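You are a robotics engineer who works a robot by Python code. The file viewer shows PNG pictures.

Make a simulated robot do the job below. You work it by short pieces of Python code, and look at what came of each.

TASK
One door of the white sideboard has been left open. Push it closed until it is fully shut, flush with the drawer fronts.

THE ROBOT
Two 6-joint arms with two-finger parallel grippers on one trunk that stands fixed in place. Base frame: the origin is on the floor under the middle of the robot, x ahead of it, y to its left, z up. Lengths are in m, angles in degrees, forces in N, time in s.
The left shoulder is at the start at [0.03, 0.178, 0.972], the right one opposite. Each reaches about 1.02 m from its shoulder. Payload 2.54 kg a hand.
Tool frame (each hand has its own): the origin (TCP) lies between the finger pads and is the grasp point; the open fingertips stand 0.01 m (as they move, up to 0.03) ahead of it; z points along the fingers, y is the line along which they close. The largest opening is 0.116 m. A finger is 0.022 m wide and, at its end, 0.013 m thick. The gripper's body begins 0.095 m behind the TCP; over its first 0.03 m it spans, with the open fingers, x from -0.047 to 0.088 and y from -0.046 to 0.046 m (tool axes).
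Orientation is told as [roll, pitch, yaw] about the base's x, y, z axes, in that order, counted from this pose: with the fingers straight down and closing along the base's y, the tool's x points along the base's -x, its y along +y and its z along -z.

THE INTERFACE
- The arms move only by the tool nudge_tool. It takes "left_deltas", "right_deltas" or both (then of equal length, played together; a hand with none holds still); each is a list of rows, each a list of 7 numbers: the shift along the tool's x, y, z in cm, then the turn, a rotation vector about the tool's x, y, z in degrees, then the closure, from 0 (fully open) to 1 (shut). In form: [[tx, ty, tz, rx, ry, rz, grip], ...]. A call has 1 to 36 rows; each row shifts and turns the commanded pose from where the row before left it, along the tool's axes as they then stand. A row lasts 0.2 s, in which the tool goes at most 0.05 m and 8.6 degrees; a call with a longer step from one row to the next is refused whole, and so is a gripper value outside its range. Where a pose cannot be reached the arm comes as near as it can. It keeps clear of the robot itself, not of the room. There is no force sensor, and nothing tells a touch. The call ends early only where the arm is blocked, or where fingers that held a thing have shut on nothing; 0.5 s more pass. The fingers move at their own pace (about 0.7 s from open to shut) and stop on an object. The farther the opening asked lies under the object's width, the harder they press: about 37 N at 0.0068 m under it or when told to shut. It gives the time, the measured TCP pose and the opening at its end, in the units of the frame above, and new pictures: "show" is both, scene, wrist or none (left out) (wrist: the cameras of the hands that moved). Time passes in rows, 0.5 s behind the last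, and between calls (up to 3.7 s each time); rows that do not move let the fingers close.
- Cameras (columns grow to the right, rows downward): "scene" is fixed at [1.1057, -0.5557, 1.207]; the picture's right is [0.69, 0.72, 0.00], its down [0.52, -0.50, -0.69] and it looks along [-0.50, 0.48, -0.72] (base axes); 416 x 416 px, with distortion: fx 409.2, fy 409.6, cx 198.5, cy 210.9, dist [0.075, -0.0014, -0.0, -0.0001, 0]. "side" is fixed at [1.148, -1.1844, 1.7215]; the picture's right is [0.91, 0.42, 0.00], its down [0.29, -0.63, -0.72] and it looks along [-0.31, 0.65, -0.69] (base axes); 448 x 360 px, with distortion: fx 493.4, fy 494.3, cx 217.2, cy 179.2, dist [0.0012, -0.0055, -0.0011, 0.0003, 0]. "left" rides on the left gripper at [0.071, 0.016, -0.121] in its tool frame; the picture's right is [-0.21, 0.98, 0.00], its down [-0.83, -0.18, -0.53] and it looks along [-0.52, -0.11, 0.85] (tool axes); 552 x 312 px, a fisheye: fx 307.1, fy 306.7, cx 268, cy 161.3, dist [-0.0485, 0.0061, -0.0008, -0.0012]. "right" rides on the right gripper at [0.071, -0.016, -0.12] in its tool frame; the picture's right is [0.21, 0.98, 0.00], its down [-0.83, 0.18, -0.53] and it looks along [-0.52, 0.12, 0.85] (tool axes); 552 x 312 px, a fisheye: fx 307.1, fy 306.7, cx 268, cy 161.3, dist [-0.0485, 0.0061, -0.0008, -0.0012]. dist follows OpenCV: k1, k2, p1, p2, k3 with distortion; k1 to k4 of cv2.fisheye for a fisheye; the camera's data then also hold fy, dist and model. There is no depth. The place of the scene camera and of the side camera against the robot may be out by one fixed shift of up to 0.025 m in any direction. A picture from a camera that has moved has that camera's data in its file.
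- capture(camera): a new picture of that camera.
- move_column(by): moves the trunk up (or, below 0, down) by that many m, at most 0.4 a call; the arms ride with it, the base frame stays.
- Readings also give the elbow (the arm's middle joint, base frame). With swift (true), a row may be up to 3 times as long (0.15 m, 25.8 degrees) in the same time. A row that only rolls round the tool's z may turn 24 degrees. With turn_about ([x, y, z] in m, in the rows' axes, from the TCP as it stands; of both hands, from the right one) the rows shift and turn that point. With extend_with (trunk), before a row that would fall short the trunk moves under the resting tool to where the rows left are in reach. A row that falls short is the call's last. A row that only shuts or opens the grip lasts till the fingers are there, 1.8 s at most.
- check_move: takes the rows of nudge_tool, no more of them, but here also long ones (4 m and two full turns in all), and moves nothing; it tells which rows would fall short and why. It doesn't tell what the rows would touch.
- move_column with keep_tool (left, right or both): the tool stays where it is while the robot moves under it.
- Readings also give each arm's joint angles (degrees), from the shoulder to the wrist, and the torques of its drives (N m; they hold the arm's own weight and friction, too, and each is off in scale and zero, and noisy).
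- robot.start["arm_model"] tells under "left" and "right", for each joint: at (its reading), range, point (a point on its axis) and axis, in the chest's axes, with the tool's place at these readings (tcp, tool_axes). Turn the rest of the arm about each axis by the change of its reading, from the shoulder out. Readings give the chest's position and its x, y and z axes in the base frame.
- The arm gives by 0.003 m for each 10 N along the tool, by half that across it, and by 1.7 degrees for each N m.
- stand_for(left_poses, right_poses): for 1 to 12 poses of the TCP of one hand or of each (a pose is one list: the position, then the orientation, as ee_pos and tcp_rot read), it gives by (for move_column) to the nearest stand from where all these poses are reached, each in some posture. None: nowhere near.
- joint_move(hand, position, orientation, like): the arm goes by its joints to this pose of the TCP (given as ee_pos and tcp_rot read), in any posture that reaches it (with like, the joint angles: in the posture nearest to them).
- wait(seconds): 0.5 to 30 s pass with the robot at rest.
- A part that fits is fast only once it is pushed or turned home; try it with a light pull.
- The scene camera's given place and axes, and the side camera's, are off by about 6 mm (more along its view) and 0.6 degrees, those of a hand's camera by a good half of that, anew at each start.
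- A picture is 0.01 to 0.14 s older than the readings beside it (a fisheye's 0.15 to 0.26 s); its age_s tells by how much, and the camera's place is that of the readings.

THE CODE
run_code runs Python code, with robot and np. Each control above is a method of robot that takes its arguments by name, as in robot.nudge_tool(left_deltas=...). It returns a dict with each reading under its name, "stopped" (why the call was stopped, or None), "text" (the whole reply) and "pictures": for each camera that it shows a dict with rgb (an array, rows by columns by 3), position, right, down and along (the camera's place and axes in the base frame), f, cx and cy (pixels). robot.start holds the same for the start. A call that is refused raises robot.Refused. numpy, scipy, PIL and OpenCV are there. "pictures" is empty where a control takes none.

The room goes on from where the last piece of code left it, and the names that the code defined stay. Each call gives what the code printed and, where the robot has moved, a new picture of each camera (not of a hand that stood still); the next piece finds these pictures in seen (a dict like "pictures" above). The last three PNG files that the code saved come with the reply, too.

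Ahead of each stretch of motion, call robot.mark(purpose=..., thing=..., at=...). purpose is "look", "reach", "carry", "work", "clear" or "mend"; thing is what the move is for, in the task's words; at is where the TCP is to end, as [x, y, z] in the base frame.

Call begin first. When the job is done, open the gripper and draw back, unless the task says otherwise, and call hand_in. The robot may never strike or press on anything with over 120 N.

Request:
begin()

```text
The code runs in /workdir/runs/start0.
t: 0.0
left_ee_pos: [0.5587, 0.0987, 0.812]
left_tcp_rot: [0.0, 0.1, 0.0]
left_opening: 0.1157
left_joint angles: [-8.5, 31.5, 0.0, 130.8, 0.0, 89.9, 8.4]
left_joint torques: [-0.06, -24.7, 1.19, -9.71, 0.13, 0.28, 0.13]
left_elbow: [0.2134, 0.1515, 1.2727]
right_ee_pos: [0.4987, -0.2932, 0.8127]
right_tcp_rot: [0.0, 0.0, 0.0]
right_opening: 0.1158
right_joint angles: [13.8, 25.2, 0.0, 135.3, 0.0, 89.9, -13.8]
right_joint torques: [-0.75, -18.34, -0.09, -9.44, -0.03, 0.06, -0.01]
right_elbow: [0.1756, -0.2172, 1.2908]
trunk travel left (down, up): [-0.02, 0.52]
chest position: [0.0038, 0.0004, 0.9702]
chest axes: [[1.0, 0.0, -0.003], [0.0, 1.0, 0.0005], [0.003, -0.0005, 1.0]]
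at 0 s; pictures: scene, right, left, side
```

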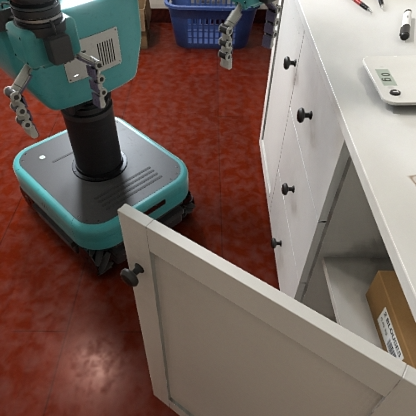

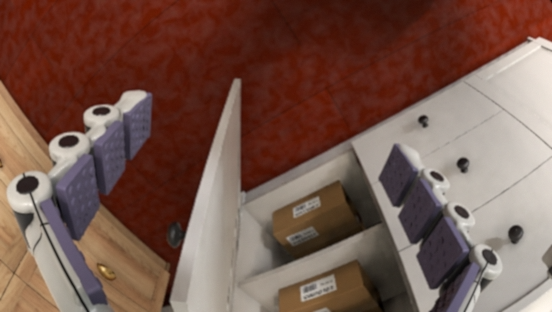

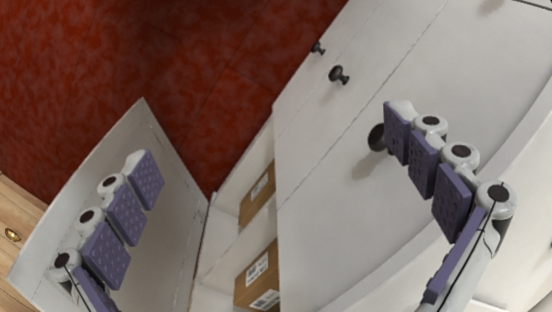

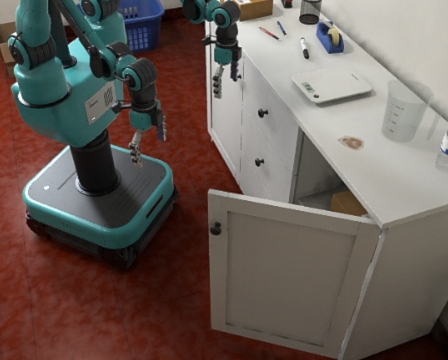

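```python
from PIL import Image
import cv2
print(robot.start.keys())
P=robot.start['pictures']
for k,v in P.items():
    print(k,{a:b for a,b in v.items() if a!='rgb'})
    Image.fromarray(v['rgb']).resize((v['rgb'].shape[1]*3,v['rgb'].shape[0]*3),Image.BICUBIC).save(k+'0.png')
print(robot.start['arm_model'])
```

```text
dict_keys(['stopped', 'text', 't', 'left_ee_pos', 'left_tcp_rot', 'left_opening', 'left_joint angles', 'left_joint torques', 'left_elbow', 'right_ee_pos', 'right_tcp_rot', 'right_opening', 'right_joint angles', 'right_joint torques', 'right_elbow', 'trunk travel left (down, up)', 'chest position', 'chest axes', 'pictures', 'arm_model'])
scene {'position': array([ 1.1057, -0.5557,  1.207 ]), 'right': array([0.6944, 0.7196, 0.    ]), 'down': array([ 0.5183, -0.5001, -0.6937]), 'along': array([-0.4992,  0.4817, -0.7202]), 'f': 409.2, 'cx': 198.5, 'cy': 210.9, 'fy': 409.6, 'dist': array([ 0.075 , -0.0014, -0.    , -0.0001,  0.    ]), 'model': 'radial', 'age_s': 0.104}
right {'position': array([ 0.429 , -0.3085,  0.9336]), 'right': array([-0.216 ,  0.9764,  0.0012]), 'down': array([0.8268, 0.1823, 0.5321]), 'along': array([ 0.5193,  0.116 , -0.8466]), 'f': 307.1, 'cx': 268.0, 'cy': 161.3, 'fy': 306.7, 'dist': array([-0.0485,  0.0061, -0.0008, -0.0012]), 'model': 'fisheye', 'age_s': 0.229}
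left {'position': array([0.4883, 0.115 , 0.9333]), 'right': array([ 0.2153,  0.9766, -0.0013]), 'down': array([ 0.8262, -0.1813,  0.5333]), 'along': array([ 0.5206, -0.1159, -0.8459]), 'f': 307.1, 'cx': 268.0, 'cy': 161.3, 'fy': 306.7, 'dist': array([-0.0485,  0.0061, -0.0008, -0.0012]), 'model': 'fisheye', 'age_s': 0.174}
side {'position': array([ 1.148 , -1.1844,  1.7215]), 'right': array([0.9052, 0.4249, 0.    ]), 'down': array([ 0.2939, -0.626 , -0.7223]), 'along': array([-0.307 ,  0.6539, -0.6915]), 'f': 493.4, 'cx': 217.2, 'cy': 179.2, 'fy': 494.3, 'dist': array([ 0.0012, -0.0055, -0.0011,  0.0003,  0.    ]), 'model': 'radial', 'age_s': 0.108}
{'left': {'at': [-8.45, 31.5, 0.0, 130.78, -0.02, 89.88, 8.45], 'range': [[-129.0, 129.0], [-52.0, 84.0], [0.0, 0.0], [28.0, 167.0], [-164.0, 164.0], [-115.0, 115.0], [-172.0, 172.0]], 'point': [[0.0276, 0.1786, -0.1624], [0.0271, 0.1787, 0.0013], [0.0817, 0.1706, 0.0919], [0.2089, 0.1517, 0.3034], [0.4541, 0.1152, 0.0909], [0.553, 0.1005, 0.0912], [0.5533, 0.1005, 0.0262]], 'axis': [[-0.003, 0.0005, 1.0], [0.0, 0.0, 0.0], [0.0, 0.0, 0.0], [0.0, 0.0, 0.0], [-0.9891, 0.147, -0.003], [0.147, 0.9891, 0.0002], [-0.005, 0.0005, 1.0]], 'slides': [False, False, False, False, False, False, False], 'tcp': [0.5542, 0.1004, -0.1538], 'tool_axes': [[-1.0, 0.0001, -0.005], [0.0001, 1.0, -0.0005], [0.005, -0.0005, -1.0]]}, 'right': {'at': [13.76, 25.18, 0.0, 135.29, 0.02, 89.89, -13.76], 'range': [[-129.0, 129.0], [-52.0, 84.0], [0.0, 0.0], [28.0, 167.0], [-164.0, 164.0], [-115.0, 115.0], [-172.0, 172.0]], 'point': [[0.0276, -0.1777, -0.1623], [0.0271, -0.1776, 0.0015], [0.0707, -0.1883, 0.0976], [0.1723, -0.2132, 0.3219], [0.396, -0.2679, 0.0907], [0.4932, -0.2917, 0.091], [0.4935, -0.2918, 0.026]], 'axis': [[0.003, -0.0005, -1.0], [0.0,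 0.0, 0.0], [0.0, 0.0, 0.0], [0.0, 0.0, 0.0], [0.9713, -0.2378, 0.003], [0.2378, 0.9713, 0.0006], [0.005, -0.0006, -1.0]], 'slides': [False, False, False, False, False, False, False], 'tcp': [0.4944, -0.2919, -0.154], 'tool_axes': [[-1.0, 0.0, -0.005], [0.0, 1.0, -0.0006], [0.005, -0.0006, -1.0]]}}
at 0 s; pictures: right0.png, left0.png, side0.png
```

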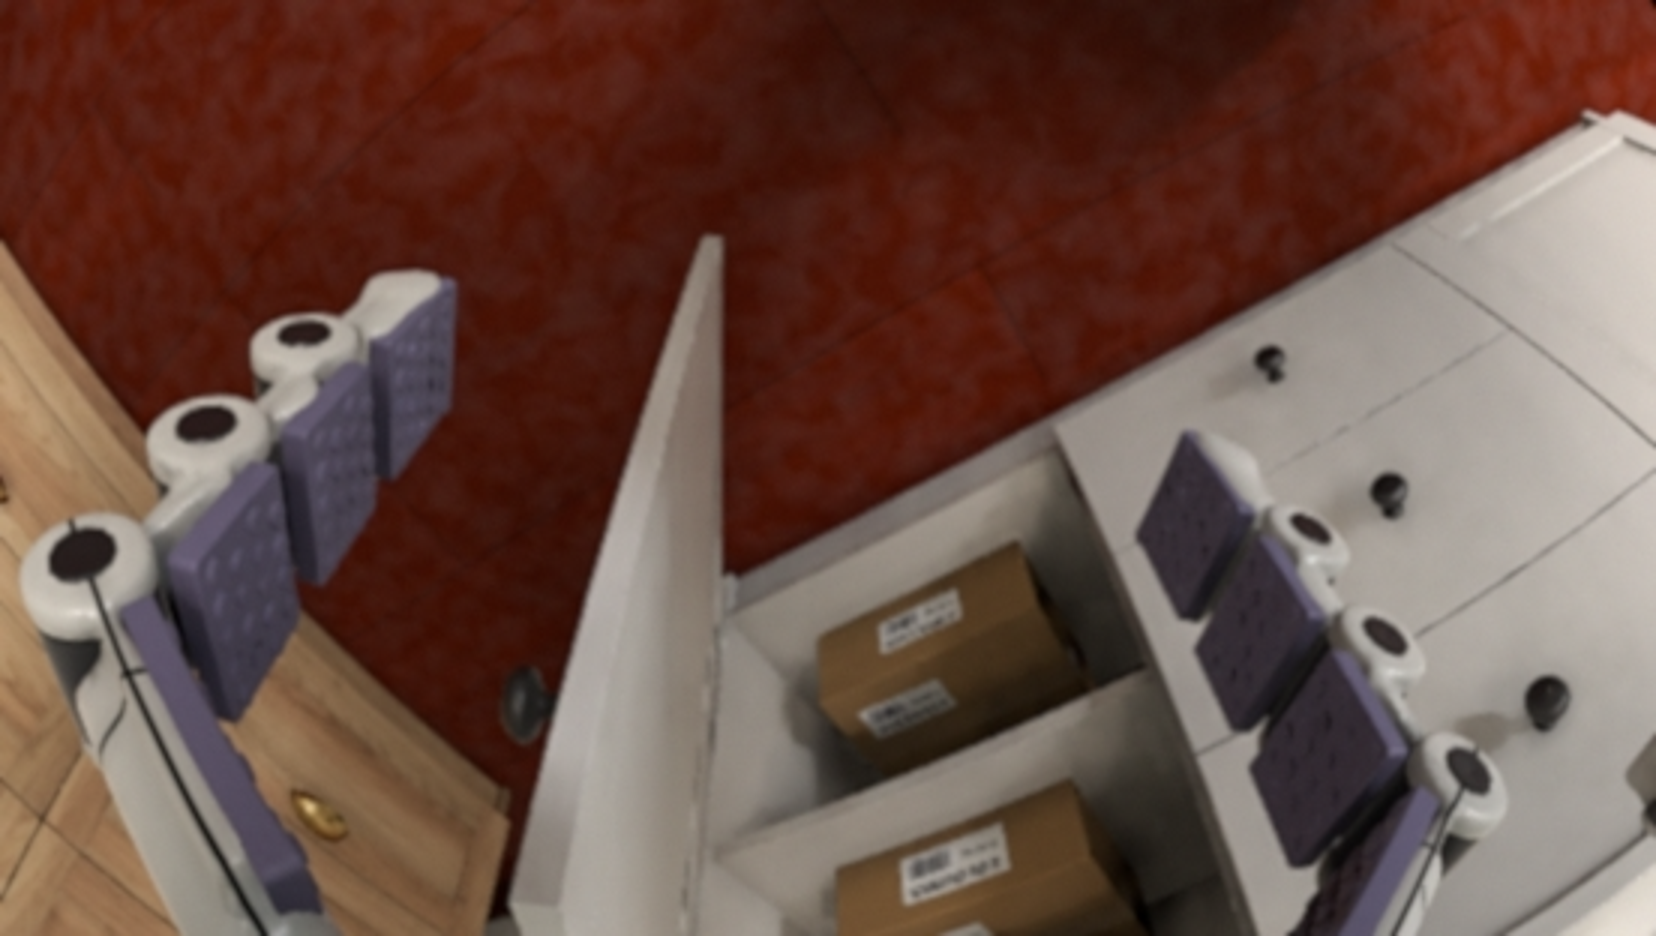

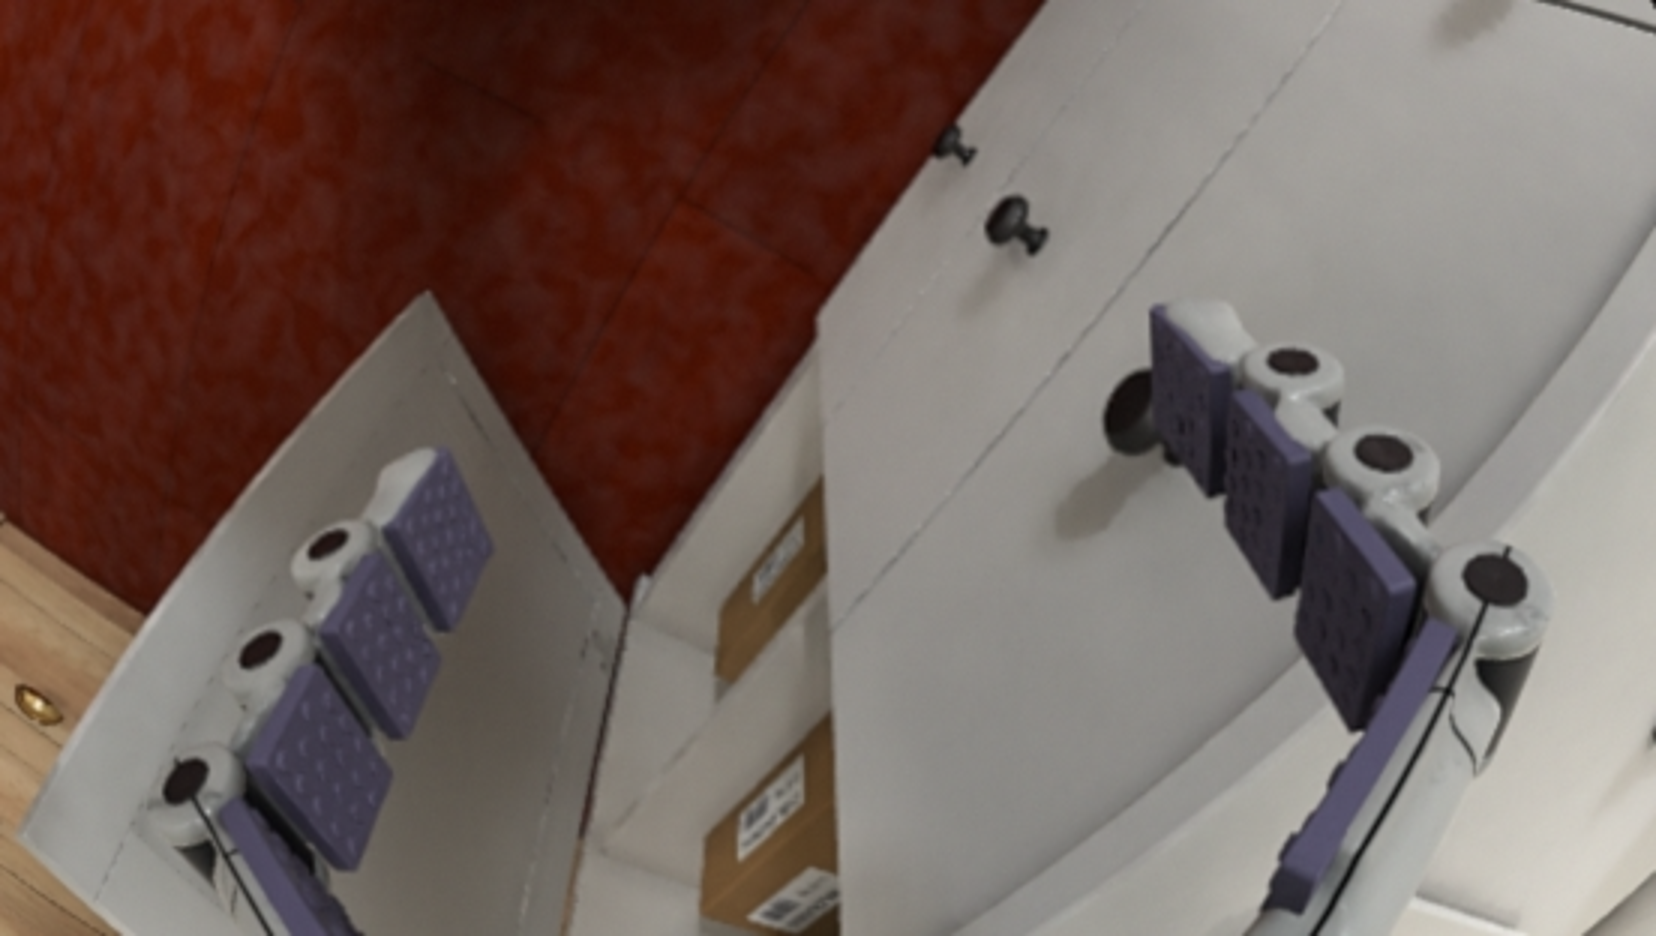

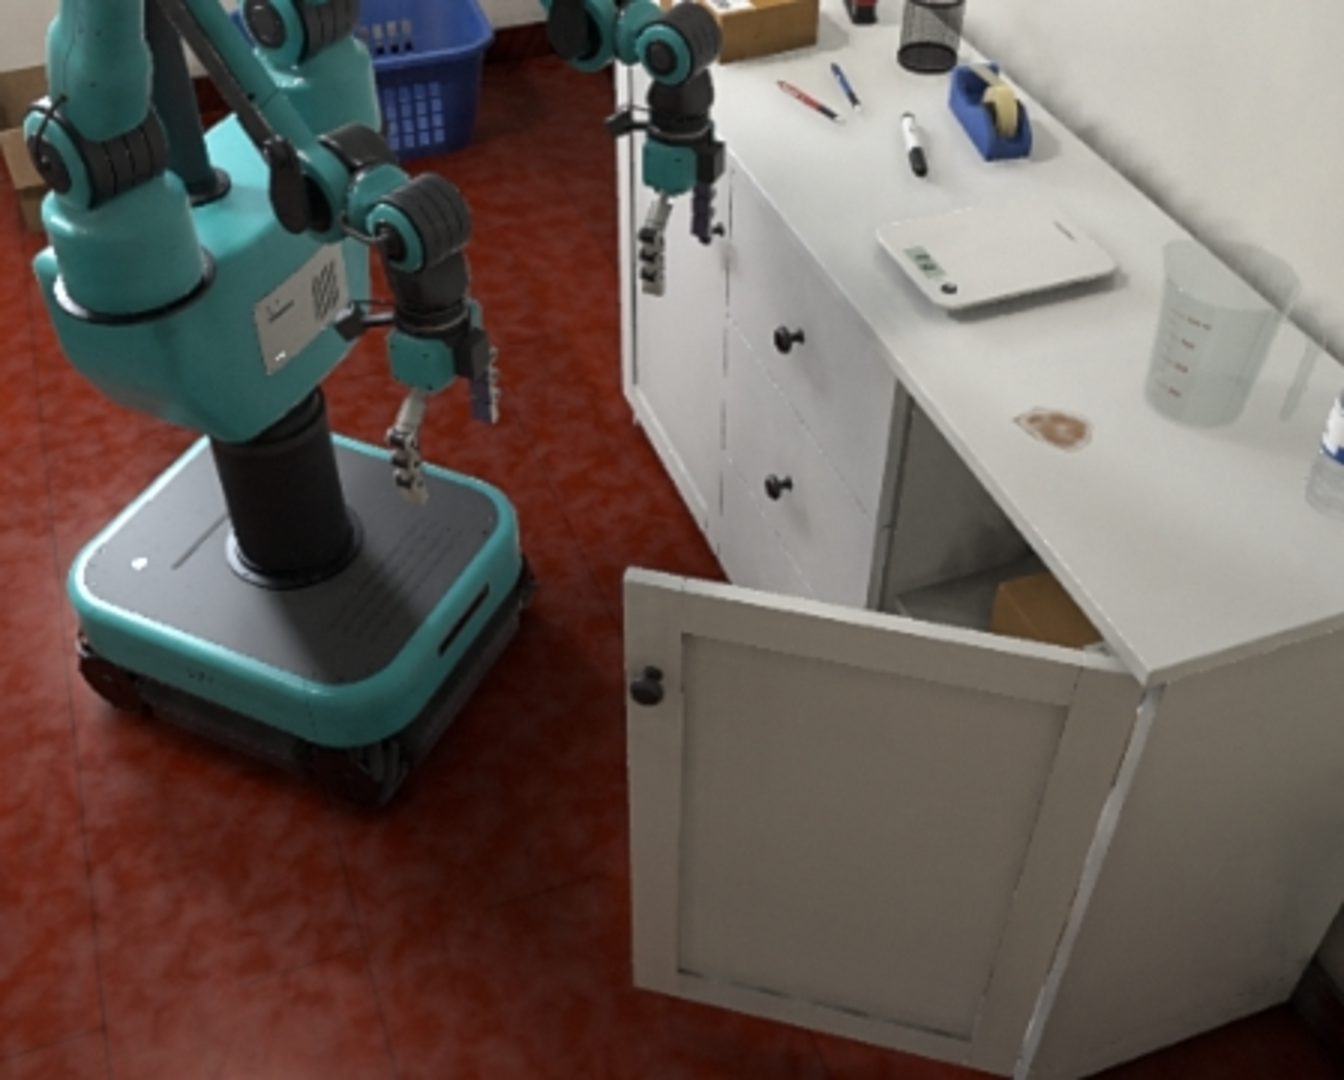

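View /workdir/runs/start0/scene0.png

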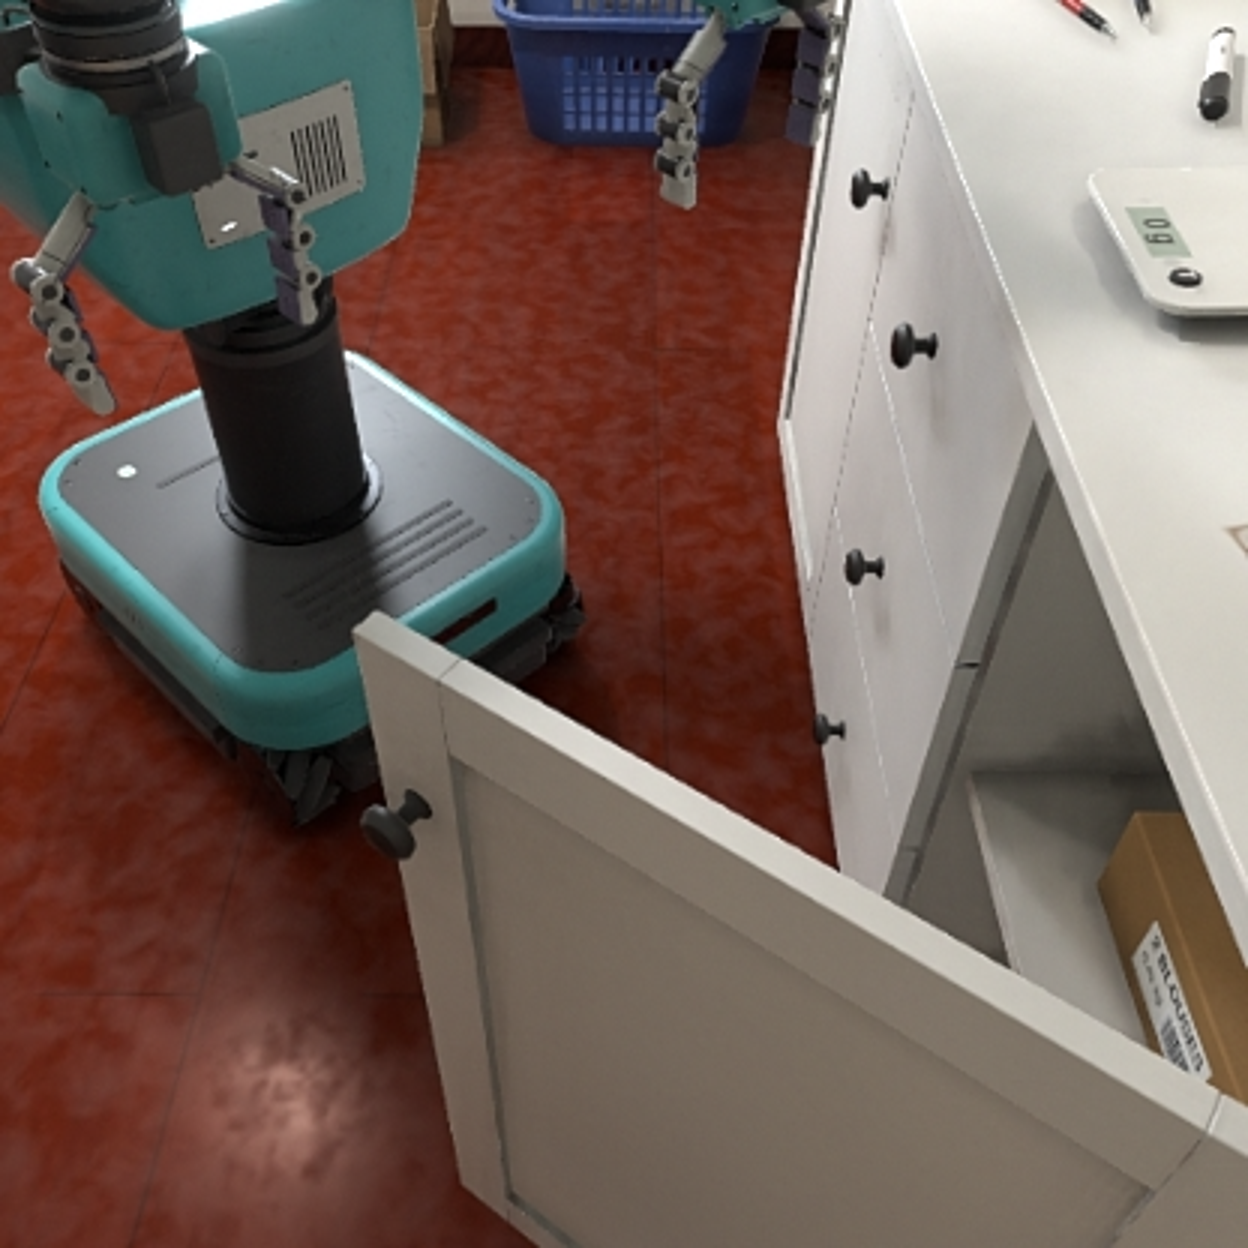

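```python
from scipy.spatial.transform import Rotation as Rot
from scipy.optimize import least_squares
np.set_printoptions(precision=4,suppress=True)
def K(c): return np.array([[c['f'],0,c['cx']],[0,c['fy'],c['cy']],[0,0,1.]])
def Rc(c): return np.array([c['right'],c['down'],c['along']]).T
def ray(c,uv,s=3):
    p=((np.array(uv,float)+.5)/s-.5).reshape(1,1,2)
    d=np.array(c['dist'],float)
    n=(cv2.fisheye.undistortPoints(p,K(c),d) if c['model']=='fisheye' else cv2.undistortPoints(p,K(c),d)).ravel()
    v=Rc(c)@np.array([n[0],n[1],1]); return np.array(c['position']),v/np.linalg.norm(v)
def proj(c,X,s=3):
    X=np.atleast_2d(X).astype(float); Y=((X-c['position'])@Rc(c)).reshape(-1,1,3)
    d=np.array(c['dist'],float)
    uv=(cv2.fisheye.projectPoints(Y,np.zeros(3),np.zeros(3),K(c),d)[0] if c['model']=='fisheye' else cv2.projectPoints(Y,np.zeros(3),np.zeros(3),K(c),d)[0]).reshape(-1,2)
    return (uv+.5)*s-.5
def tri(obs,PP=None):
    PP=PP or P
    A=np.zeros((3,3));b=np.zeros(3);rs=[]
    for k,uv in obs.items():
        o,v=ray(PP[k],uv);M=np.eye(3)-np.outer(v,v);A+=M;b+=M@o;rs.append((M,o))
    X=np.linalg.solve(A,b)
    return X,[round(float(np.linalg.norm(M@(X-o))),4) for M,o in rs]
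def onz(c,uv,z,s=3):
    o,v=ray(c,uv,s);return o+v*(z-o[2])/v[2]
pts={
'top_out':dict(scene=(354,629),side=(625,580),right=(511,904)),
'top_in':dict(scene=(376,611),side=(630,567),right=(563,910),left=(24,836)),
'knob':dict(scene=(385,830),side=(645,690),right=(522,704)),
'k1':dict(scene=(903,345),side=(783,340),right=(1548,698),left=(1133,412)),
'k2':dict(scene=(855,567),side=(773,487),right=(1390,492),left=(1006,218)),
'k3':dict(scene=(822,729),right=(1270,360),left=(945,140)),
'bot_out':dict(scene=(462,1183),side=(634,986),right=(702,236)),
'bot_in':dict(right=(723,236),left=(430,291)),
'drawer_bot':dict(right=(1055,428),left=(817,320)),
'drawer12':dict(right=(1197,755),left=(832,629),scene=(953,667),side=(873,522)),
'hinge_bot':dict(right=(730,578),left=(643,577)),
}
for k,o in pts.items(): print(k,*tri(o))
for k in ['k1','k2','k3','top_in','drawer12']:
    o=pts[k]; print(k,'hands',*tri({a:o[a] for a in ['left','right']}))
    if 'side' in o: print(k,'fixed',*tri({a:o[a] for a in ['scene','side']}))
for h in ['left','right']:
    p=np.array(robot.start[h+'_ee_pos'])
    for c in ['scene','side',h]:
        print(h,c,proj(P[c],[p+[0,-.058,-.01],p+[0,.058,-.01]]))
```

```text
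top_out [ 0.7234 -0.3486  0.7725] [0.0032, 0.0043, 0.0026]
top_in [ 0.7152 -0.3331  0.7737] [0.002, 0.0095, 0.0029, 0.012]
knob [ 0.7502 -0.3682  0.6519] [0.0027, 0.0065, 0.0044]
k1 [0.66   0.2096 0.6536] [0.0037, 0.0086, 0.0124, 0.0109]
k2 [0.6591 0.2111 0.4116] [0.0028, 0.0099, 0.0106, 0.0126]
k3 [0.6542 0.2073 0.1755] [0.0095, 0.0077, 0.011]
bot_out [ 0.716  -0.3456  0.0447] [0.0028, 0.0119, 0.0092]
bot_in [ 0.6935 -0.3297  0.0842] [0.0014, 0.0014]
drawer_bot [0.8197 0.0527 0.0916] [0.002, 0.002]
drawer12 [0.8401 0.0639 0.5344] [0.0077, 0.0114, 0.0061, 0.0077]
hinge_bot [ 1.1491 -0.2449  0.0123] [0.0016, 0.0016]
k1 hands [0.6426 0.1929 0.672 ] [0.0015, 0.0015]
k1 fixed [0.6774 0.1852 0.6722] [0.0014, 0.0014]
k2 hands [0.6434 0.1954 0.4388] [0.0005, 0.0005]
k2 fixed [0.6793 0.1815 0.442 ] [0.0016, 0.0016]
k3 hands [0.6423 0.194  0.2061] [0.0003, 0.0003]
top_in hands [ 0.7008 -0.3294  0.7805] [0.0, 0.0]
top_in fixed [ 0.7294 -0.3407  0.7858] [0.0006, 0.0006]
drawer12 hands [0.8206 0.0566 0.5499] [0.001, 0.001]
drawer12 fixed [0.8531 0.0403 0.5608] [0.0043, 0.0043]
left scene [[668.2425 195.7043]
 [778.4271 141.6066]]
left side [[640.8154 285.515 ]
 [684.446  233.1888]]
left left [[ 483.5787  493.9455]
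 [1145.043   367.2529]]
right scene [[103.1402 388.1512]
 [280.357  311.3651]]
right side [[401.8336 486.1331]
 [465.0072 414.8706]]
right right [[ 458.6427  364.4921]
 [1123.4488  492.4542]]
at 0 s; pictures: none, as the robot has not moved
```

```python
from PIL import ImageDraw
def crop(c,box,s=10,name='c.png',gain=1):
    x0,y0,x1,y1=box
    a=np.clip(c['rgb'].astype(float)*gain,0,255).astype(np.uint8)
    im=Image.fromarray(a).crop(box).resize(((x1-x0)*s,(y1-y0)*s),Image.BICUBIC)
    d=ImageDraw.Draw(im)
    for x in range((x0//10+1)*10,x1,10):
        X=(x-x0+.5)*s;d.line([X,0,X,8],fill='yellow');d.text((X+2,8),str(x),fill='yellow')
    for y in range((y0//10+1)*10,y1,10):
        Y=(y-y0+.5)*s;d.line([0,Y,8,Y],fill='yellow');d.text((10,Y-4),str(y),fill='yellow')
    if name: im.save(name)
    return im
crop(P['scene'],(0,40,130,150),8,'a.png')
crop(P['side'],(110,50,260,180),8,'b.png')
crop(P['side'],(320,180,448,360),7,'c.png')
```

```text
at 0 s; pictures: a.png, b.png, c.png
```

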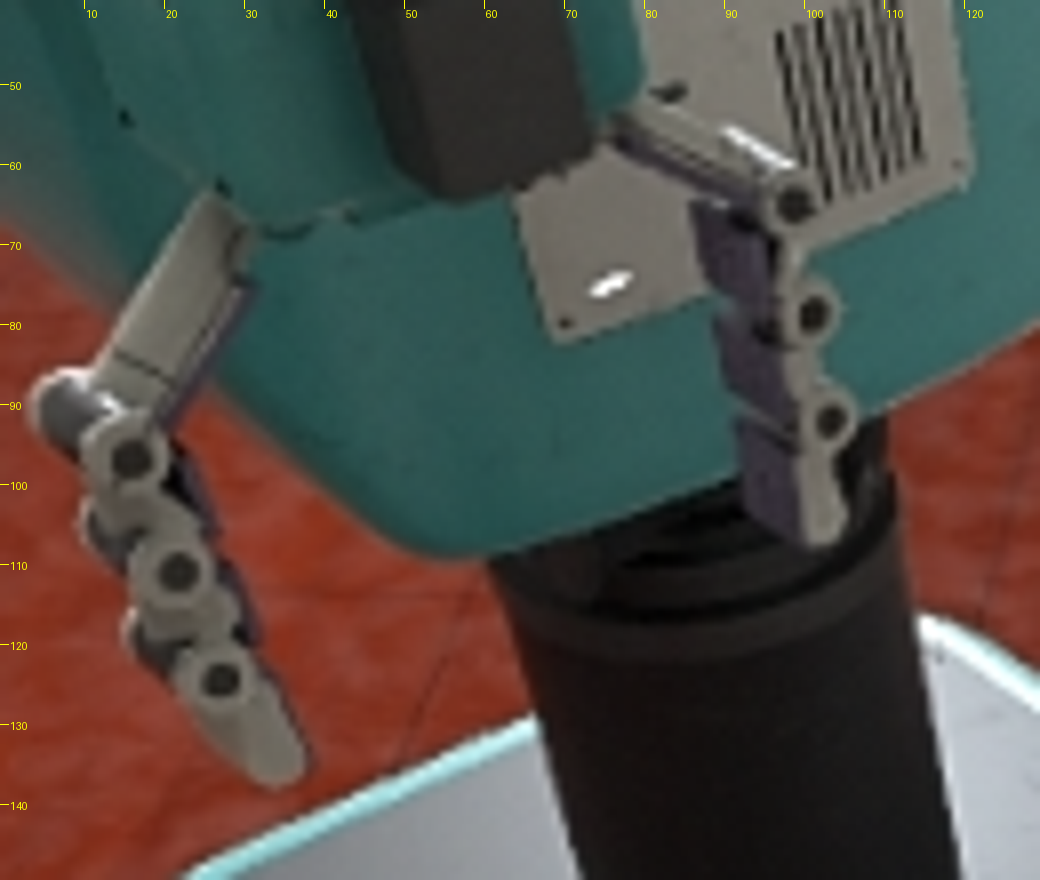

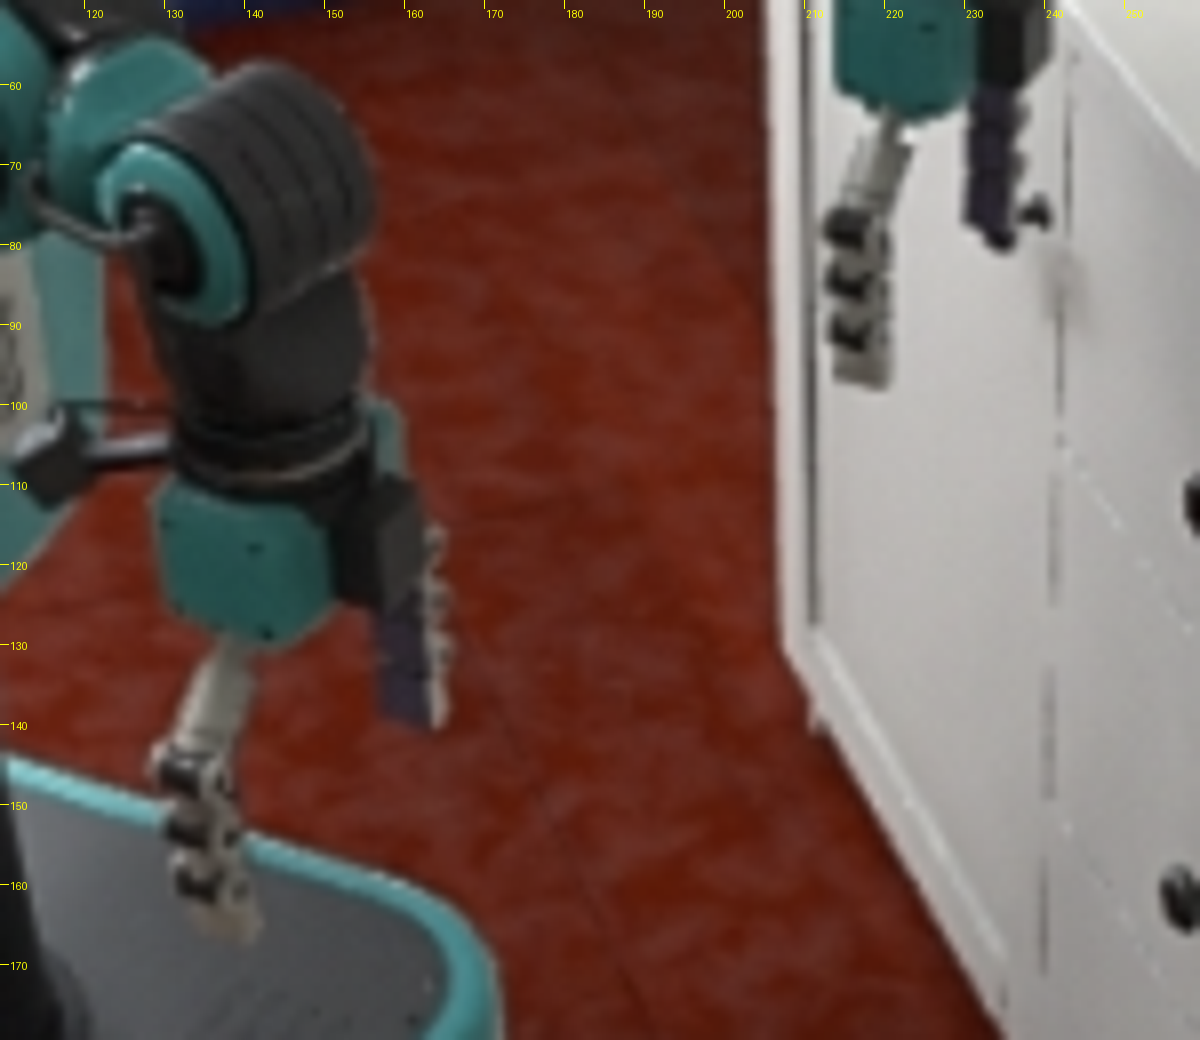

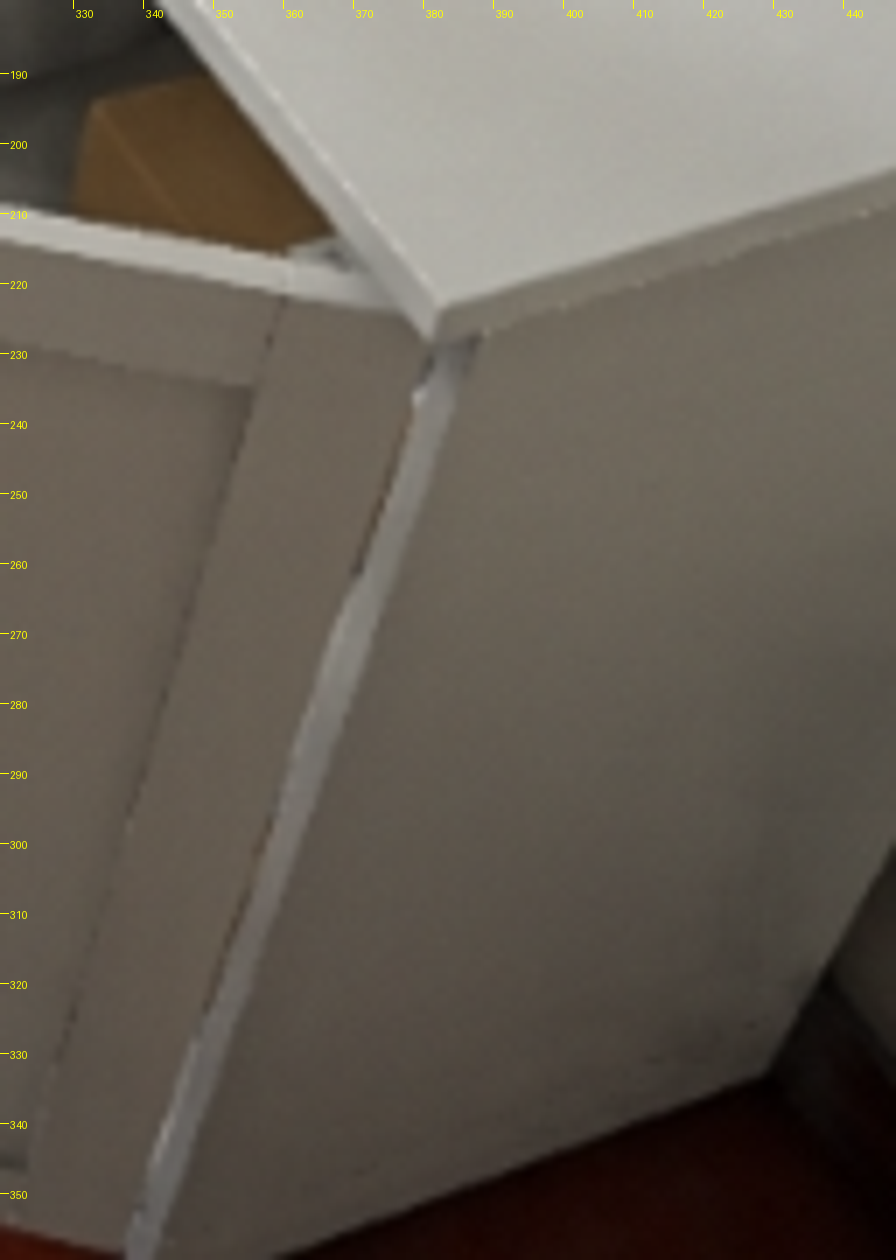

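```python
def s3(u,v): return ((u+.5)*3-.5,(v+.5)*3-.5)
R0=np.diag([-1.,1,-1])
def toolR(rpy): return Rot.from_euler('xyz',rpy,degrees=True).as_matrix()@R0
def rpy(R): return Rot.from_matrix(R@R0.T).as_euler('xyz',degrees=True)
# fingertip pad corners: (hand, tool sx, tool sy)
ft=[('right',1,1,dict(scene=s3(92.7,103),side=s3(157,139.3),right=(1190,432))),
    ('right',-1,1,dict(scene=s3(99.5,107.3),side=s3(162.7,140.6),right=(1137,540))),
    ('right',1,-1,dict(right=(455,282))),('right',-1,-1,dict(right=(452,408),scene=s3(38.3,134.5))),
    ('left',1,1,dict(left=(1152,308))),('left',1,-1,dict(left=(444,450))),('left',-1,-1,dict(left=(494,550))),
   ]
pts['k4']=dict(scene=(862,188),side=s3(234.5,77.5))
pts['stile_top']=dict(scene=(441,682),side=(683,591))
pts['stile2_top']=dict(scene=(1208,1133),side=s3(359.5,221.7))
pts['panel_tl']=dict(scene=(449,754),side=(680,632))
pts['panel_tr']=dict(scene=(1152,1192),side=s3(355.6,234.7))
pts['dr_left_bot']=dict(right=(1393,243),side=(719,556))
names=list(pts); cams=['scene','side','left','right']
def adj(x):
    Q={}
    for i,c in enumerate(cams):
        q=dict(P[c]); d=x[3+6*i:9+6*i]
        q['position']=P[c]['position']+d[:3]+(x[:3] if i<2 else 0)
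        R=Rc(P[c])@Rot.from_rotvec(d[3:]).as_matrix()
        q['right'],q['down'],q['along']=R.T; Q[c]=q
    return Q
def res(x):
    Q=adj(x); r=list(x[:3]/.015)
    for i in range(4):
        d=x[3+6*i:9+6*i]; f=1 if i<2 else .55
        r+=list(d[:3]/(.004*f))+list(d[3:]/np.radians(.4*f))
    w,h,z=x[27:30]; r+=[(w-.011)/.002,(h-.058)/.001,(z-.01)/.003]
    for hd,sx,sy,o in ft:
        X=np.array(robot.start[hd+'_ee_pos'])+toolR(robot.start[hd+'_tcp_rot'])@[sx*w,sy*h,z]
        for c,uv in o.items(): r+=list((proj(Q[c],X)[0]-uv)/(3 if c in('scene','side') else 7))
    for j,n in enumerate(names):
        X=x[30+3*j:33+3*j]
        for c,uv in pts[n].items(): r+=list((proj(Q[c],X)[0]-uv)/2.5)
    return np.array(r)
x0=np.r_[np.zeros(27),.011,.058,.01,np.concatenate([tri(pts[n])[0] for n in names])]
sol=least_squares(res,x0,loss='soft_l1',x_scale=.01)
x=sol.x;Q=adj(x);XC=x.copy()
print(sol.cost,x[:3],x[27:30]);print(x[3:27].reshape(4,6)*[1,1,1,57.3,57.3,57.3])
for j,n in enumerate(names): print(n,x[30+3*j:33+3*j],tri(pts[n],Q)[1])
```

```text
14.460259904111531 [-0.0216  0.0082 -0.0024] [0.0107 0.0581 0.0042]
[[-0.0021  0.0015 -0.0005 -0.1727 -0.1288 -0.0385]
 [ 0.001  -0.0009  0.0003  0.0367 -0.1263  0.4149]
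 [ 0.0016  0.0001  0.0003 -0.1653  0.0626  0.0771]
 [ 0.0072 -0.0015 -0.0026  0.0328 -0.0138 -0.0662]]
top_out [ 0.7068 -0.3476  0.7805] [0.0008, 0.0004, 0.0005]
top_in [ 0.7037 -0.3308  0.7801] [0.0006, 0.0004, 0.0006, 0.0003]
knob [ 0.7349 -0.3681  0.6647] [0.0003, 0.0003, 0.0006]
k1 [0.6513 0.1957 0.6654] [0.0004, 0.0012, 0.0013, 0.0008]
k2 [0.6507 0.1974 0.4299] [0.0011, 0.0014, 0.0016, 0.0007]
k3 [0.6499 0.1964 0.196 ] [0.0007, 0.0005, 0.0012]
bot_out [ 0.7042 -0.3498  0.079 ] [0.0016, 0.0009, 0.0016]
bot_in [ 0.6999 -0.3317  0.0798] [0.0004, 0.0004]
drawer_bot [0.8282 0.0527 0.0836] [0.0016, 0.0016]
drawer12 [0.8274 0.0555 0.5456] [0.0015, 0.0012, 0.0043, 0.0049]
hinge_bot [ 1.1578 -0.2467  0.0077] [0.0012, 0.0012]
k4 [0.4757 0.3694 0.6682] [0.0008, 0.0008]
stile_top [ 0.7591 -0.3363  0.7771] [0.0003, 0.0003]
stile2_top [ 1.0999 -0.2739  0.7737] [0.0008, 0.0008]
panel_tl [ 0.7566 -0.3359  0.7211] [0.0007, 0.0007]
panel_tr [ 1.0983 -0.2807  0.7294] [0.0001, 0.0001]
dr_left_bot [0.503  0.3878 0.0708] [0.0008, 0.0008]
at 0 s; pictures: none, as the robot has not moved
```

```python
print('wood base',[onz(Q['right'],uv,0) for uv in [(0,240),(300,610),(505,790)]])
print('wood knob',tri(dict(right=(320,814),left=(38,704)),Q))
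print('top edge scene',[onz(Q['scene'],uv,.80) for uv in [(893,0),(1030,355),(1247,885)]])
print('top edge side',[onz(Q['side'],uv,.80) for uv in [(730,150),(893,352),s3(382.3,223.3)]])
print('door top scene',[onz(Q['scene'],uv,.779) for uv in [(354,629),(441,682),(1208,1133),(376,611),(1221,1094)]])
print('door top side',[onz(Q['side'],uv,.779) for uv in [(625,580),(683,591),s3(359.5,221.7),s3(377,224.3)]])
H=np.array([1.152,-.267,0]); A0=190.3; A1=135.3
def uv_(a): a=np.radians(a); return np.array([np.cos(a),np.sin(a),0]),np.array([-np.sin(a),np.cos(a),0])
def Rt(az,dn=35):
    az,dn=np.radians([az,dn]); z=np.array([np.cos(dn)*np.cos(az),np.cos(dn)*np.sin(az),-np.sin(dn)]); x=np.array([-np.sin(az),np.cos(az),0]); return np.array([x,np.cross(z,x),z]).T
TIP=np.array([0,.010,.02])
def pose(a,off=0,r=.39,z=.745):
    u,n=uv_(a); R=Rt(A1-90+(a-A1)/(A0-A1)*20)
    return H+u*r+n*off+[0,0,z]-R@TIP,R
def rows_for(p,R,poses,grips):
    out=[]
    for (q,S),g in zip(poses,grips):
        out.append([*(R.T@(q-p)*100),*Rot.from_matrix(R.T@S).as_rotvec(degrees=True),g]);p,R=q,S
    return [[float(v) for v in r] for r in out]
p0=np.array(robot.start['right_ee_pos']);Rs=toolR(robot.start['right_tcp_rot'])
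p1,R1=pose(A0,.04)
print(p1,rpy(R1),R1)
B=[p0,p0+[.07,-.07,-.01],p1+[-.06,-.07,.015],p1]
N=12;rv=Rot.from_matrix(Rs.T@R1).as_rotvec()
ap=[]
for i in range(1,N+1):
    t=i/N;t=.5*t+.5*(3*t*t-2*t**3)
    ap.append(((1-t)**3*B[0]+3*t*(1-t)**2*B[1]+3*t*t*(1-t)*B[2]+t**3*B[3],Rs@Rot.from_rotvec(rv*t).as_matrix()))
gr=[min(1,(i+1)/6) for i in range(N)]
push=[pose(a) for a in np.linspace(A0,A1,12)]
for q,S in ap: print(q,q+S@TIP)
rows=rows_for(p0,Rs,ap+push,gr+[1]*12)
print(np.array(rows))
print(robot.check_move(right_deltas=rows)['text'])
```

```text
wood base [array([ 0.8487, -1.4205,  0.    ]), array([ 1.3902, -0.8798,  0.    ]), array([ 1.7097, -0.5447,  0.    ])]
wood knob (array([ 0.7212, -0.4257,  0.7102]), [0.0399, 0.0399])
top edge scene [array([0.436 , 0.4281, 0.8   ]), array([0.8158, 0.0534, 0.8   ]), array([ 1.065 , -0.1931,  0.8   ])]
top edge side [array([0.5104, 0.3608, 0.8   ]), array([0.8244, 0.0476, 0.8   ]), array([ 1.1514, -0.2814,  0.8   ])]
door top scene [array([ 0.7052, -0.346 ,  0.779 ]), array([ 0.7606, -0.3374,  0.779 ]), array([ 1.0998, -0.2771,  0.779 ]), array([ 0.7027, -0.331 ,  0.779 ]), array([ 1.0965, -0.2613,  0.779 ])]
door top side [array([ 0.7067, -0.3466,  0.779 ]), array([ 0.7594, -0.3376,  0.779 ]), array([ 1.0987, -0.2794,  0.779 ]), array([ 1.1406, -0.2698,  0.779 ])]
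[ 0.7662 -0.3962  0.7483] [ 55.    0.  -24.7] [[-0.9085  0.2397  0.3423]
 [ 0.4179  0.5211  0.7442]
 [ 0.      0.8192 -0.5736]]
[ 0.51   -0.3043  0.8109] [ 0.5105 -0.2933  0.7914]
[ 0.5267 -0.3196  0.8079] [ 0.5277 -0.3074  0.7892]
[ 0.5485 -0.3382  0.8034] [ 0.5502 -0.3247  0.7857]
[ 0.5749 -0.3588  0.7975] [ 0.5775 -0.3438  0.7811]
[ 0.6047 -0.3792  0.7903] [ 0.6083 -0.3628  0.7754]
[ 0.6362 -0.3972  0.7824] [ 0.6407 -0.3797  0.7693]
[ 0.6673 -0.4107  0.7743] [ 0.6729 -0.3922  0.763 ]
[ 0.6962 -0.4182  0.7666] [ 0.7027 -0.399   0.7573]
[ 0.7213 -0.4192  0.76  ] [ 0.7287 -0.3994  0.7525]
[ 0.7414 -0.4143  0.7547] [ 0.7496 -0.3943  0.7489]
[ 0.7563 -0.4057  0.7508] [ 0.7651 -0.3856  0.7464]
[ 0.7662 -0.3962  0.7483] [ 0.7754 -0.3761  0.745 ]
[[-1.1333 -1.105   0.1772 -2.7874 -0.6103  1.1724  0.1667]
 [-1.6907 -1.5092  0.2463 -3.7269 -0.816   1.5675  0.3333]
 [-2.2622 -1.802   0.2954 -4.4786 -0.9806  1.8837  0.5   ]
 [-2.7848 -1.9228  0.3268 -5.0423 -1.104   2.1208  0.6667]
 [-3.1769 -1.8282  0.3614 -5.4181 -1.1863  2.2789  0.8333]
 [-3.3605 -1.5156  0.433  -5.6061 -1.2274  2.3579  1.    ]
 [-3.2838 -1.035   0.5705 -5.6061 -1.2274  2.3579  1.    ]
 [-2.9414 -0.4804  0.777  -5.4181 -1.1863  2.2789  1.    ]
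 [-2.3838  0.035   1.0169 -5.0423 -1.104   2.1208  1.    ]
 [-1.7116  0.4122  1.2178 -4.4786 -0.9806  1.8837  1.    ]
 [-1.0527  0.5932  1.2896 -3.7269 -0.816   1.5675  1.    ]
 [-0.5246  0.5711  1.1539 -2.7874 -0.6103  1.1724  1.    ]
 [ 2.2943  1.8794  2.684   0.      0.     -0.      1.    ]
 [ 1.8982  1.6465  2.3515 -0.     -1.4894  1.0429  1.    ]
 [ 1.7362  1.7022  2.4309  0.     -1.4894  1.0429  1.    ]
 [ 1.5689  1.7526  2.5029  0.     -1.4894  1.0429  1.    ]
 [ 1.3971  1.7976  2.5672  0.     -1.4894  1.0429  1.    ]
 [ 1.2211  1.8371  2.6236 -0.     -1.4894  1.0429  1.    ]
 [ 1.0417  1.8709  2.6719  0.     -1.4894  1.0429  1.    ]
 [ 0.8592  1.8989  2.7119 -0.     -1.4894  1.0429  1.    ]
 [ 0.6743  1.9211  2.7436  0.     -1.4894  1.0429  1.    ]
 [ 0.4875  1.9374  2.7669 -0.     -1.4894  1.0429  1.    ]
 [ 0.2994  1.9477  2.7816  0.     -1.4894  1.0429  1.    ]
 [ 0.1107  1.952   2.7877  0.     -1.4894  1.0429  1.    ]]
right hand would fall short: row 11, 12 (row 11: joint 2 at its end (1 is at the shoulder); short by 0.005 m and 1.0 degrees; another posture of the arm reaches the last pose; with extend_with the robot looks for a place from which the rows are in reach)
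at 0 s; pictures: scene, side
```

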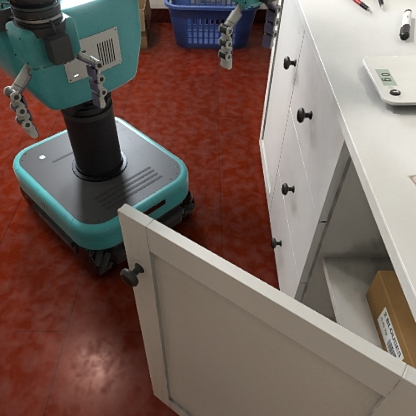

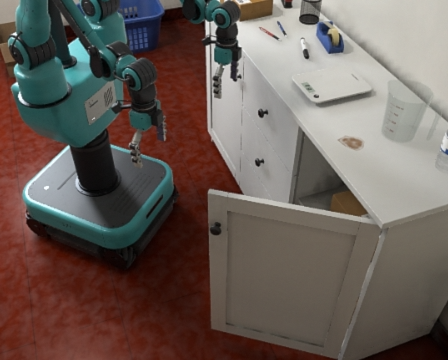

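```python
def pose(a,off=0,r=.41,z=.742):
    u,n=uv_(a); R=Rt(A1-90+(a-A1)/(A0-A1)*18,40)
    return H+u*r+n*off+[0,0,z]-R@TIP,R
p1,R1=pose(A0,.035)
print(p1,rpy(R1))
B=[p0,p0+[.07,-.07,-.01],p1+[-.05,-.075,.015],p1]
N=12;rv=Rot.from_matrix(Rs.T@R1).as_rotvec()
ap=[]
for i in range(1,N+1):
    t=i/N;t=.5*t+.5*(3*t*t-2*t**3)
    ap.append(((1-t)**3*B[0]+3*t*(1-t)**2*B[1]+3*t*t*(1-t)*B[2]+t**3*B[3],Rs@Rot.from_rotvec(rv*t).as_matrix()))
u,n=uv_(A0)
def doordist(X,a=A0):
    u,n=uv_(a);d=X-H;c=np.c_[d@u,d@n,d[:,2]]
    return np.linalg.norm(c-np.clip(c,[0,-.018,.08],[.455,0,.78]),axis=1).min()
g=np.linspace(0,1,6)
def box(a,b): return np.array([np.array(a)+(np.array(b)-a)*np.array([i,j,k]) for i in g for j in g for k in g])
for (q,S),gg in zip(ap,gr):
    w=.08 if gg<1 else .022
    print(q,round(doordist(q+box([-.011,-w,-.095],[.011,w,.025])@S.T),3),round(doordist(q+box([-.055,-.046,-.16],[.095,.046,-.095])@S.T),3))
push=[pose(a) for a in np.linspace(A0,A1,12)]
for a,(q,S) in zip(np.linspace(A0,A1,12),push): print(a,q,round(doordist(q+box([-.055,-.046,-.16],[.095,.046,-.095])@S.T,a),3))
rows=rows_for(p0,Rs,ap+push,gr+[1]*12)
print(robot.check_move(right_deltas=rows)['text'])
```

```text
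[ 0.7451 -0.3942  0.7472] [ 50.    0.  -26.7]
[ 0.5099 -0.3043  0.8109] 0.181 0.186
[ 0.5262 -0.3197  0.8079] 0.164 0.174
[ 0.5472 -0.3385  0.8033] 0.141 0.16
[ 0.5723 -0.3593  0.7972] 0.113 0.145
[ 0.6003 -0.3799  0.7899] 0.08 0.132
[ 0.6294 -0.3981  0.7818] 0.061 0.128
[ 0.6579 -0.4116  0.7736] 0.045 0.129
[ 0.684  -0.4188  0.7658] 0.041 0.128
[ 0.7063 -0.4193  0.759 ] 0.037 0.122
[ 0.7239 -0.4138  0.7536] 0.034 0.112
[ 0.7368 -0.4044  0.7497] 0.027 0.102
[ 0.7451 -0.3942  0.7472] 0.019 0.092
190.3 [ 0.7388 -0.3597  0.7472] 0.07
185.3 [ 0.7334 -0.324   0.7472] 0.072
180.3 [ 0.7311 -0.288   0.7472] 0.073
175.3 [ 0.732  -0.2519  0.7472] 0.075
170.3 [ 0.7359 -0.2161  0.7472] 0.077
165.3 [ 0.743  -0.1808  0.7472] 0.079
160.3 [ 0.7531 -0.1463  0.7472] 0.081
155.3 [ 0.7661 -0.1128  0.7472] 0.083
150.3 [ 0.7819 -0.0806  0.7472] 0.085
145.3 [ 0.8005 -0.0499  0.7472] 0.087
140.3 [ 0.8217 -0.021   0.7472] 0.089
135.3 [0.8453 0.0059 0.7472] 0.091
every row is in reach
at 0 s; pictures: scene, side
```

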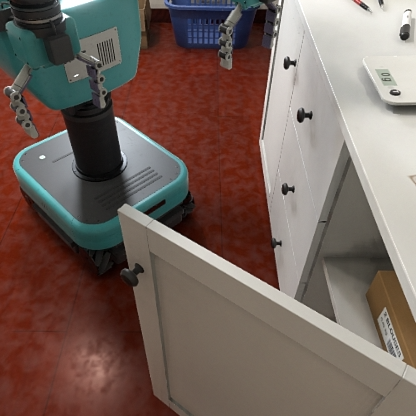

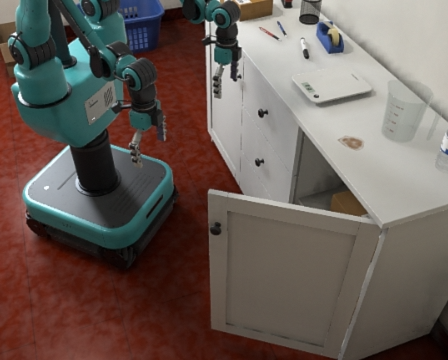

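```python
robot.mark(purpose='reach',thing='open door of the white sideboard',at=p1.tolist())
r=robot.nudge_tool(right_deltas=rows_for(p0,Rs,ap,gr))
print(r['text'])
```

```text
t: 3.6
left_ee_pos: [0.5589, 0.0986, 0.8121]
left_tcp_rot: [0.1, 0.1, 0.0]
left_opening: 0.1157
left_joint angles: [-8.4, 31.4, 0.0, 130.8, 0.0, 89.9, 8.4]
left_joint torques: [-0.14, -24.47, 0.81, -9.48, 0.18, 0.26, 0.21]
left_elbow: [0.2143, 0.1518, 1.2738]
right_ee_pos: [0.7469, -0.3919, 0.7472]
right_tcp_rot: [49.9, 0.1, -26.7]
right_opening: 0.0
right_joint angles: [31.2, 76.2, 0.0, 116.8, 49.9, 93.3, -2.8]
right_joint torques: [-0.86, -32.34, -0.36, -11.25, 1.42, 0.12, -0.02]
right_elbow: [0.322, -0.3559, 1.0571]
right joints allow a turn about the tool's z of: [170.0, -170.0]
trunk travel left (down, up): [-0.02, 0.52]
chest position: [0.0031, -0.0017, 0.9722]
chest axes: [[1.0, 0.0, -0.0036], [0.0, 1.0, 0.0013], [0.0036, -0.0013, 1.0]]
at 4 s; pictures: scene, right, side
```

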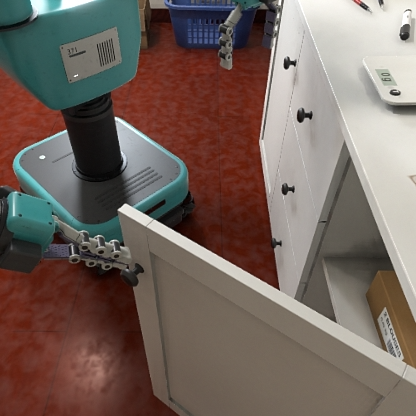

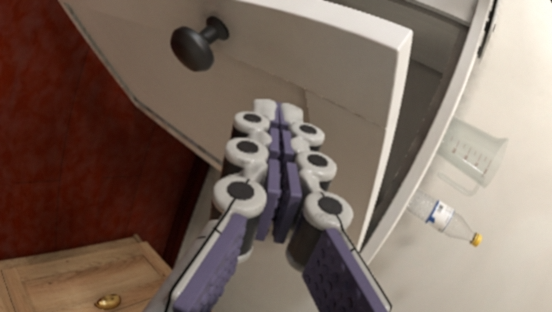

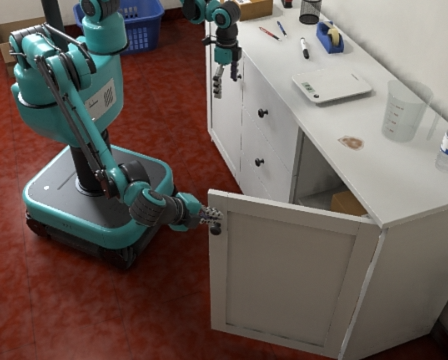

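```python
def fix(S):
    out={}
    for i,c in enumerate(cams):
        if c not in S: continue
        q=dict(S[c]); d=XC[3+6*i:9+6*i]
        q['position']=S[c]['position']+d[:3]*(0 if c=='right' else 1)+(XC[:3] if i<2 else 0)
        R=Rc(S[c])@Rot.from_rotvec(d[3:]).as_matrix()
        q['right'],q['down'],q['along']=R.T; out[c]=q
    return out
S1=fix(seen)
p=np.array(r['right_ee_pos']);R=toolR(r['right_tcp_rot'])
for c in ['scene','side','right']:
    print(c,proj(S1[c],[p+R@[sx,0,z] for sx in(-.011,.011) for z in (.01,.02,.03)],1))
print('door in right',proj(S1['right'],[[0.7068,-0.3476,0.7805],[0.7037,-0.3308,0.7801],[0.7349,-0.3681,0.6647]],3))
crop(S1['scene'],(60,200,170,300),9,'a.png',1.3)
crop(S1['side'],(170,180,240,245),12,'b.png',1.3)
crop(S1['right'],(0,0,552,312),3,'c.png')
```

```text
scene [[119.1843 264.9027]
 [125.2797 266.3074]
 [131.2388 267.6831]
 [116.617  252.8491]
 [122.5909 254.3483]
 [128.434  255.8168]]
side [[219.3406 219.7735]
 [221.5971 220.0352]
 [223.8267 220.2938]
 [214.2055 214.9277]
 [216.4711 215.2157]
 [218.7101 215.5004]]
right [[262.4793 163.1212]
 [262.7763 152.9879]
 [263.0475 143.8671]
 [272.1109 124.691 ]
 [271.8824 116.1123]
 [271.6772 108.5052]]
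door in right [[1173.8249  196.5079]
 [1216.6257  132.4208]
 [ 576.9081  173.7168]]
at 4 s; pictures: a.png, b.png, c.png
```

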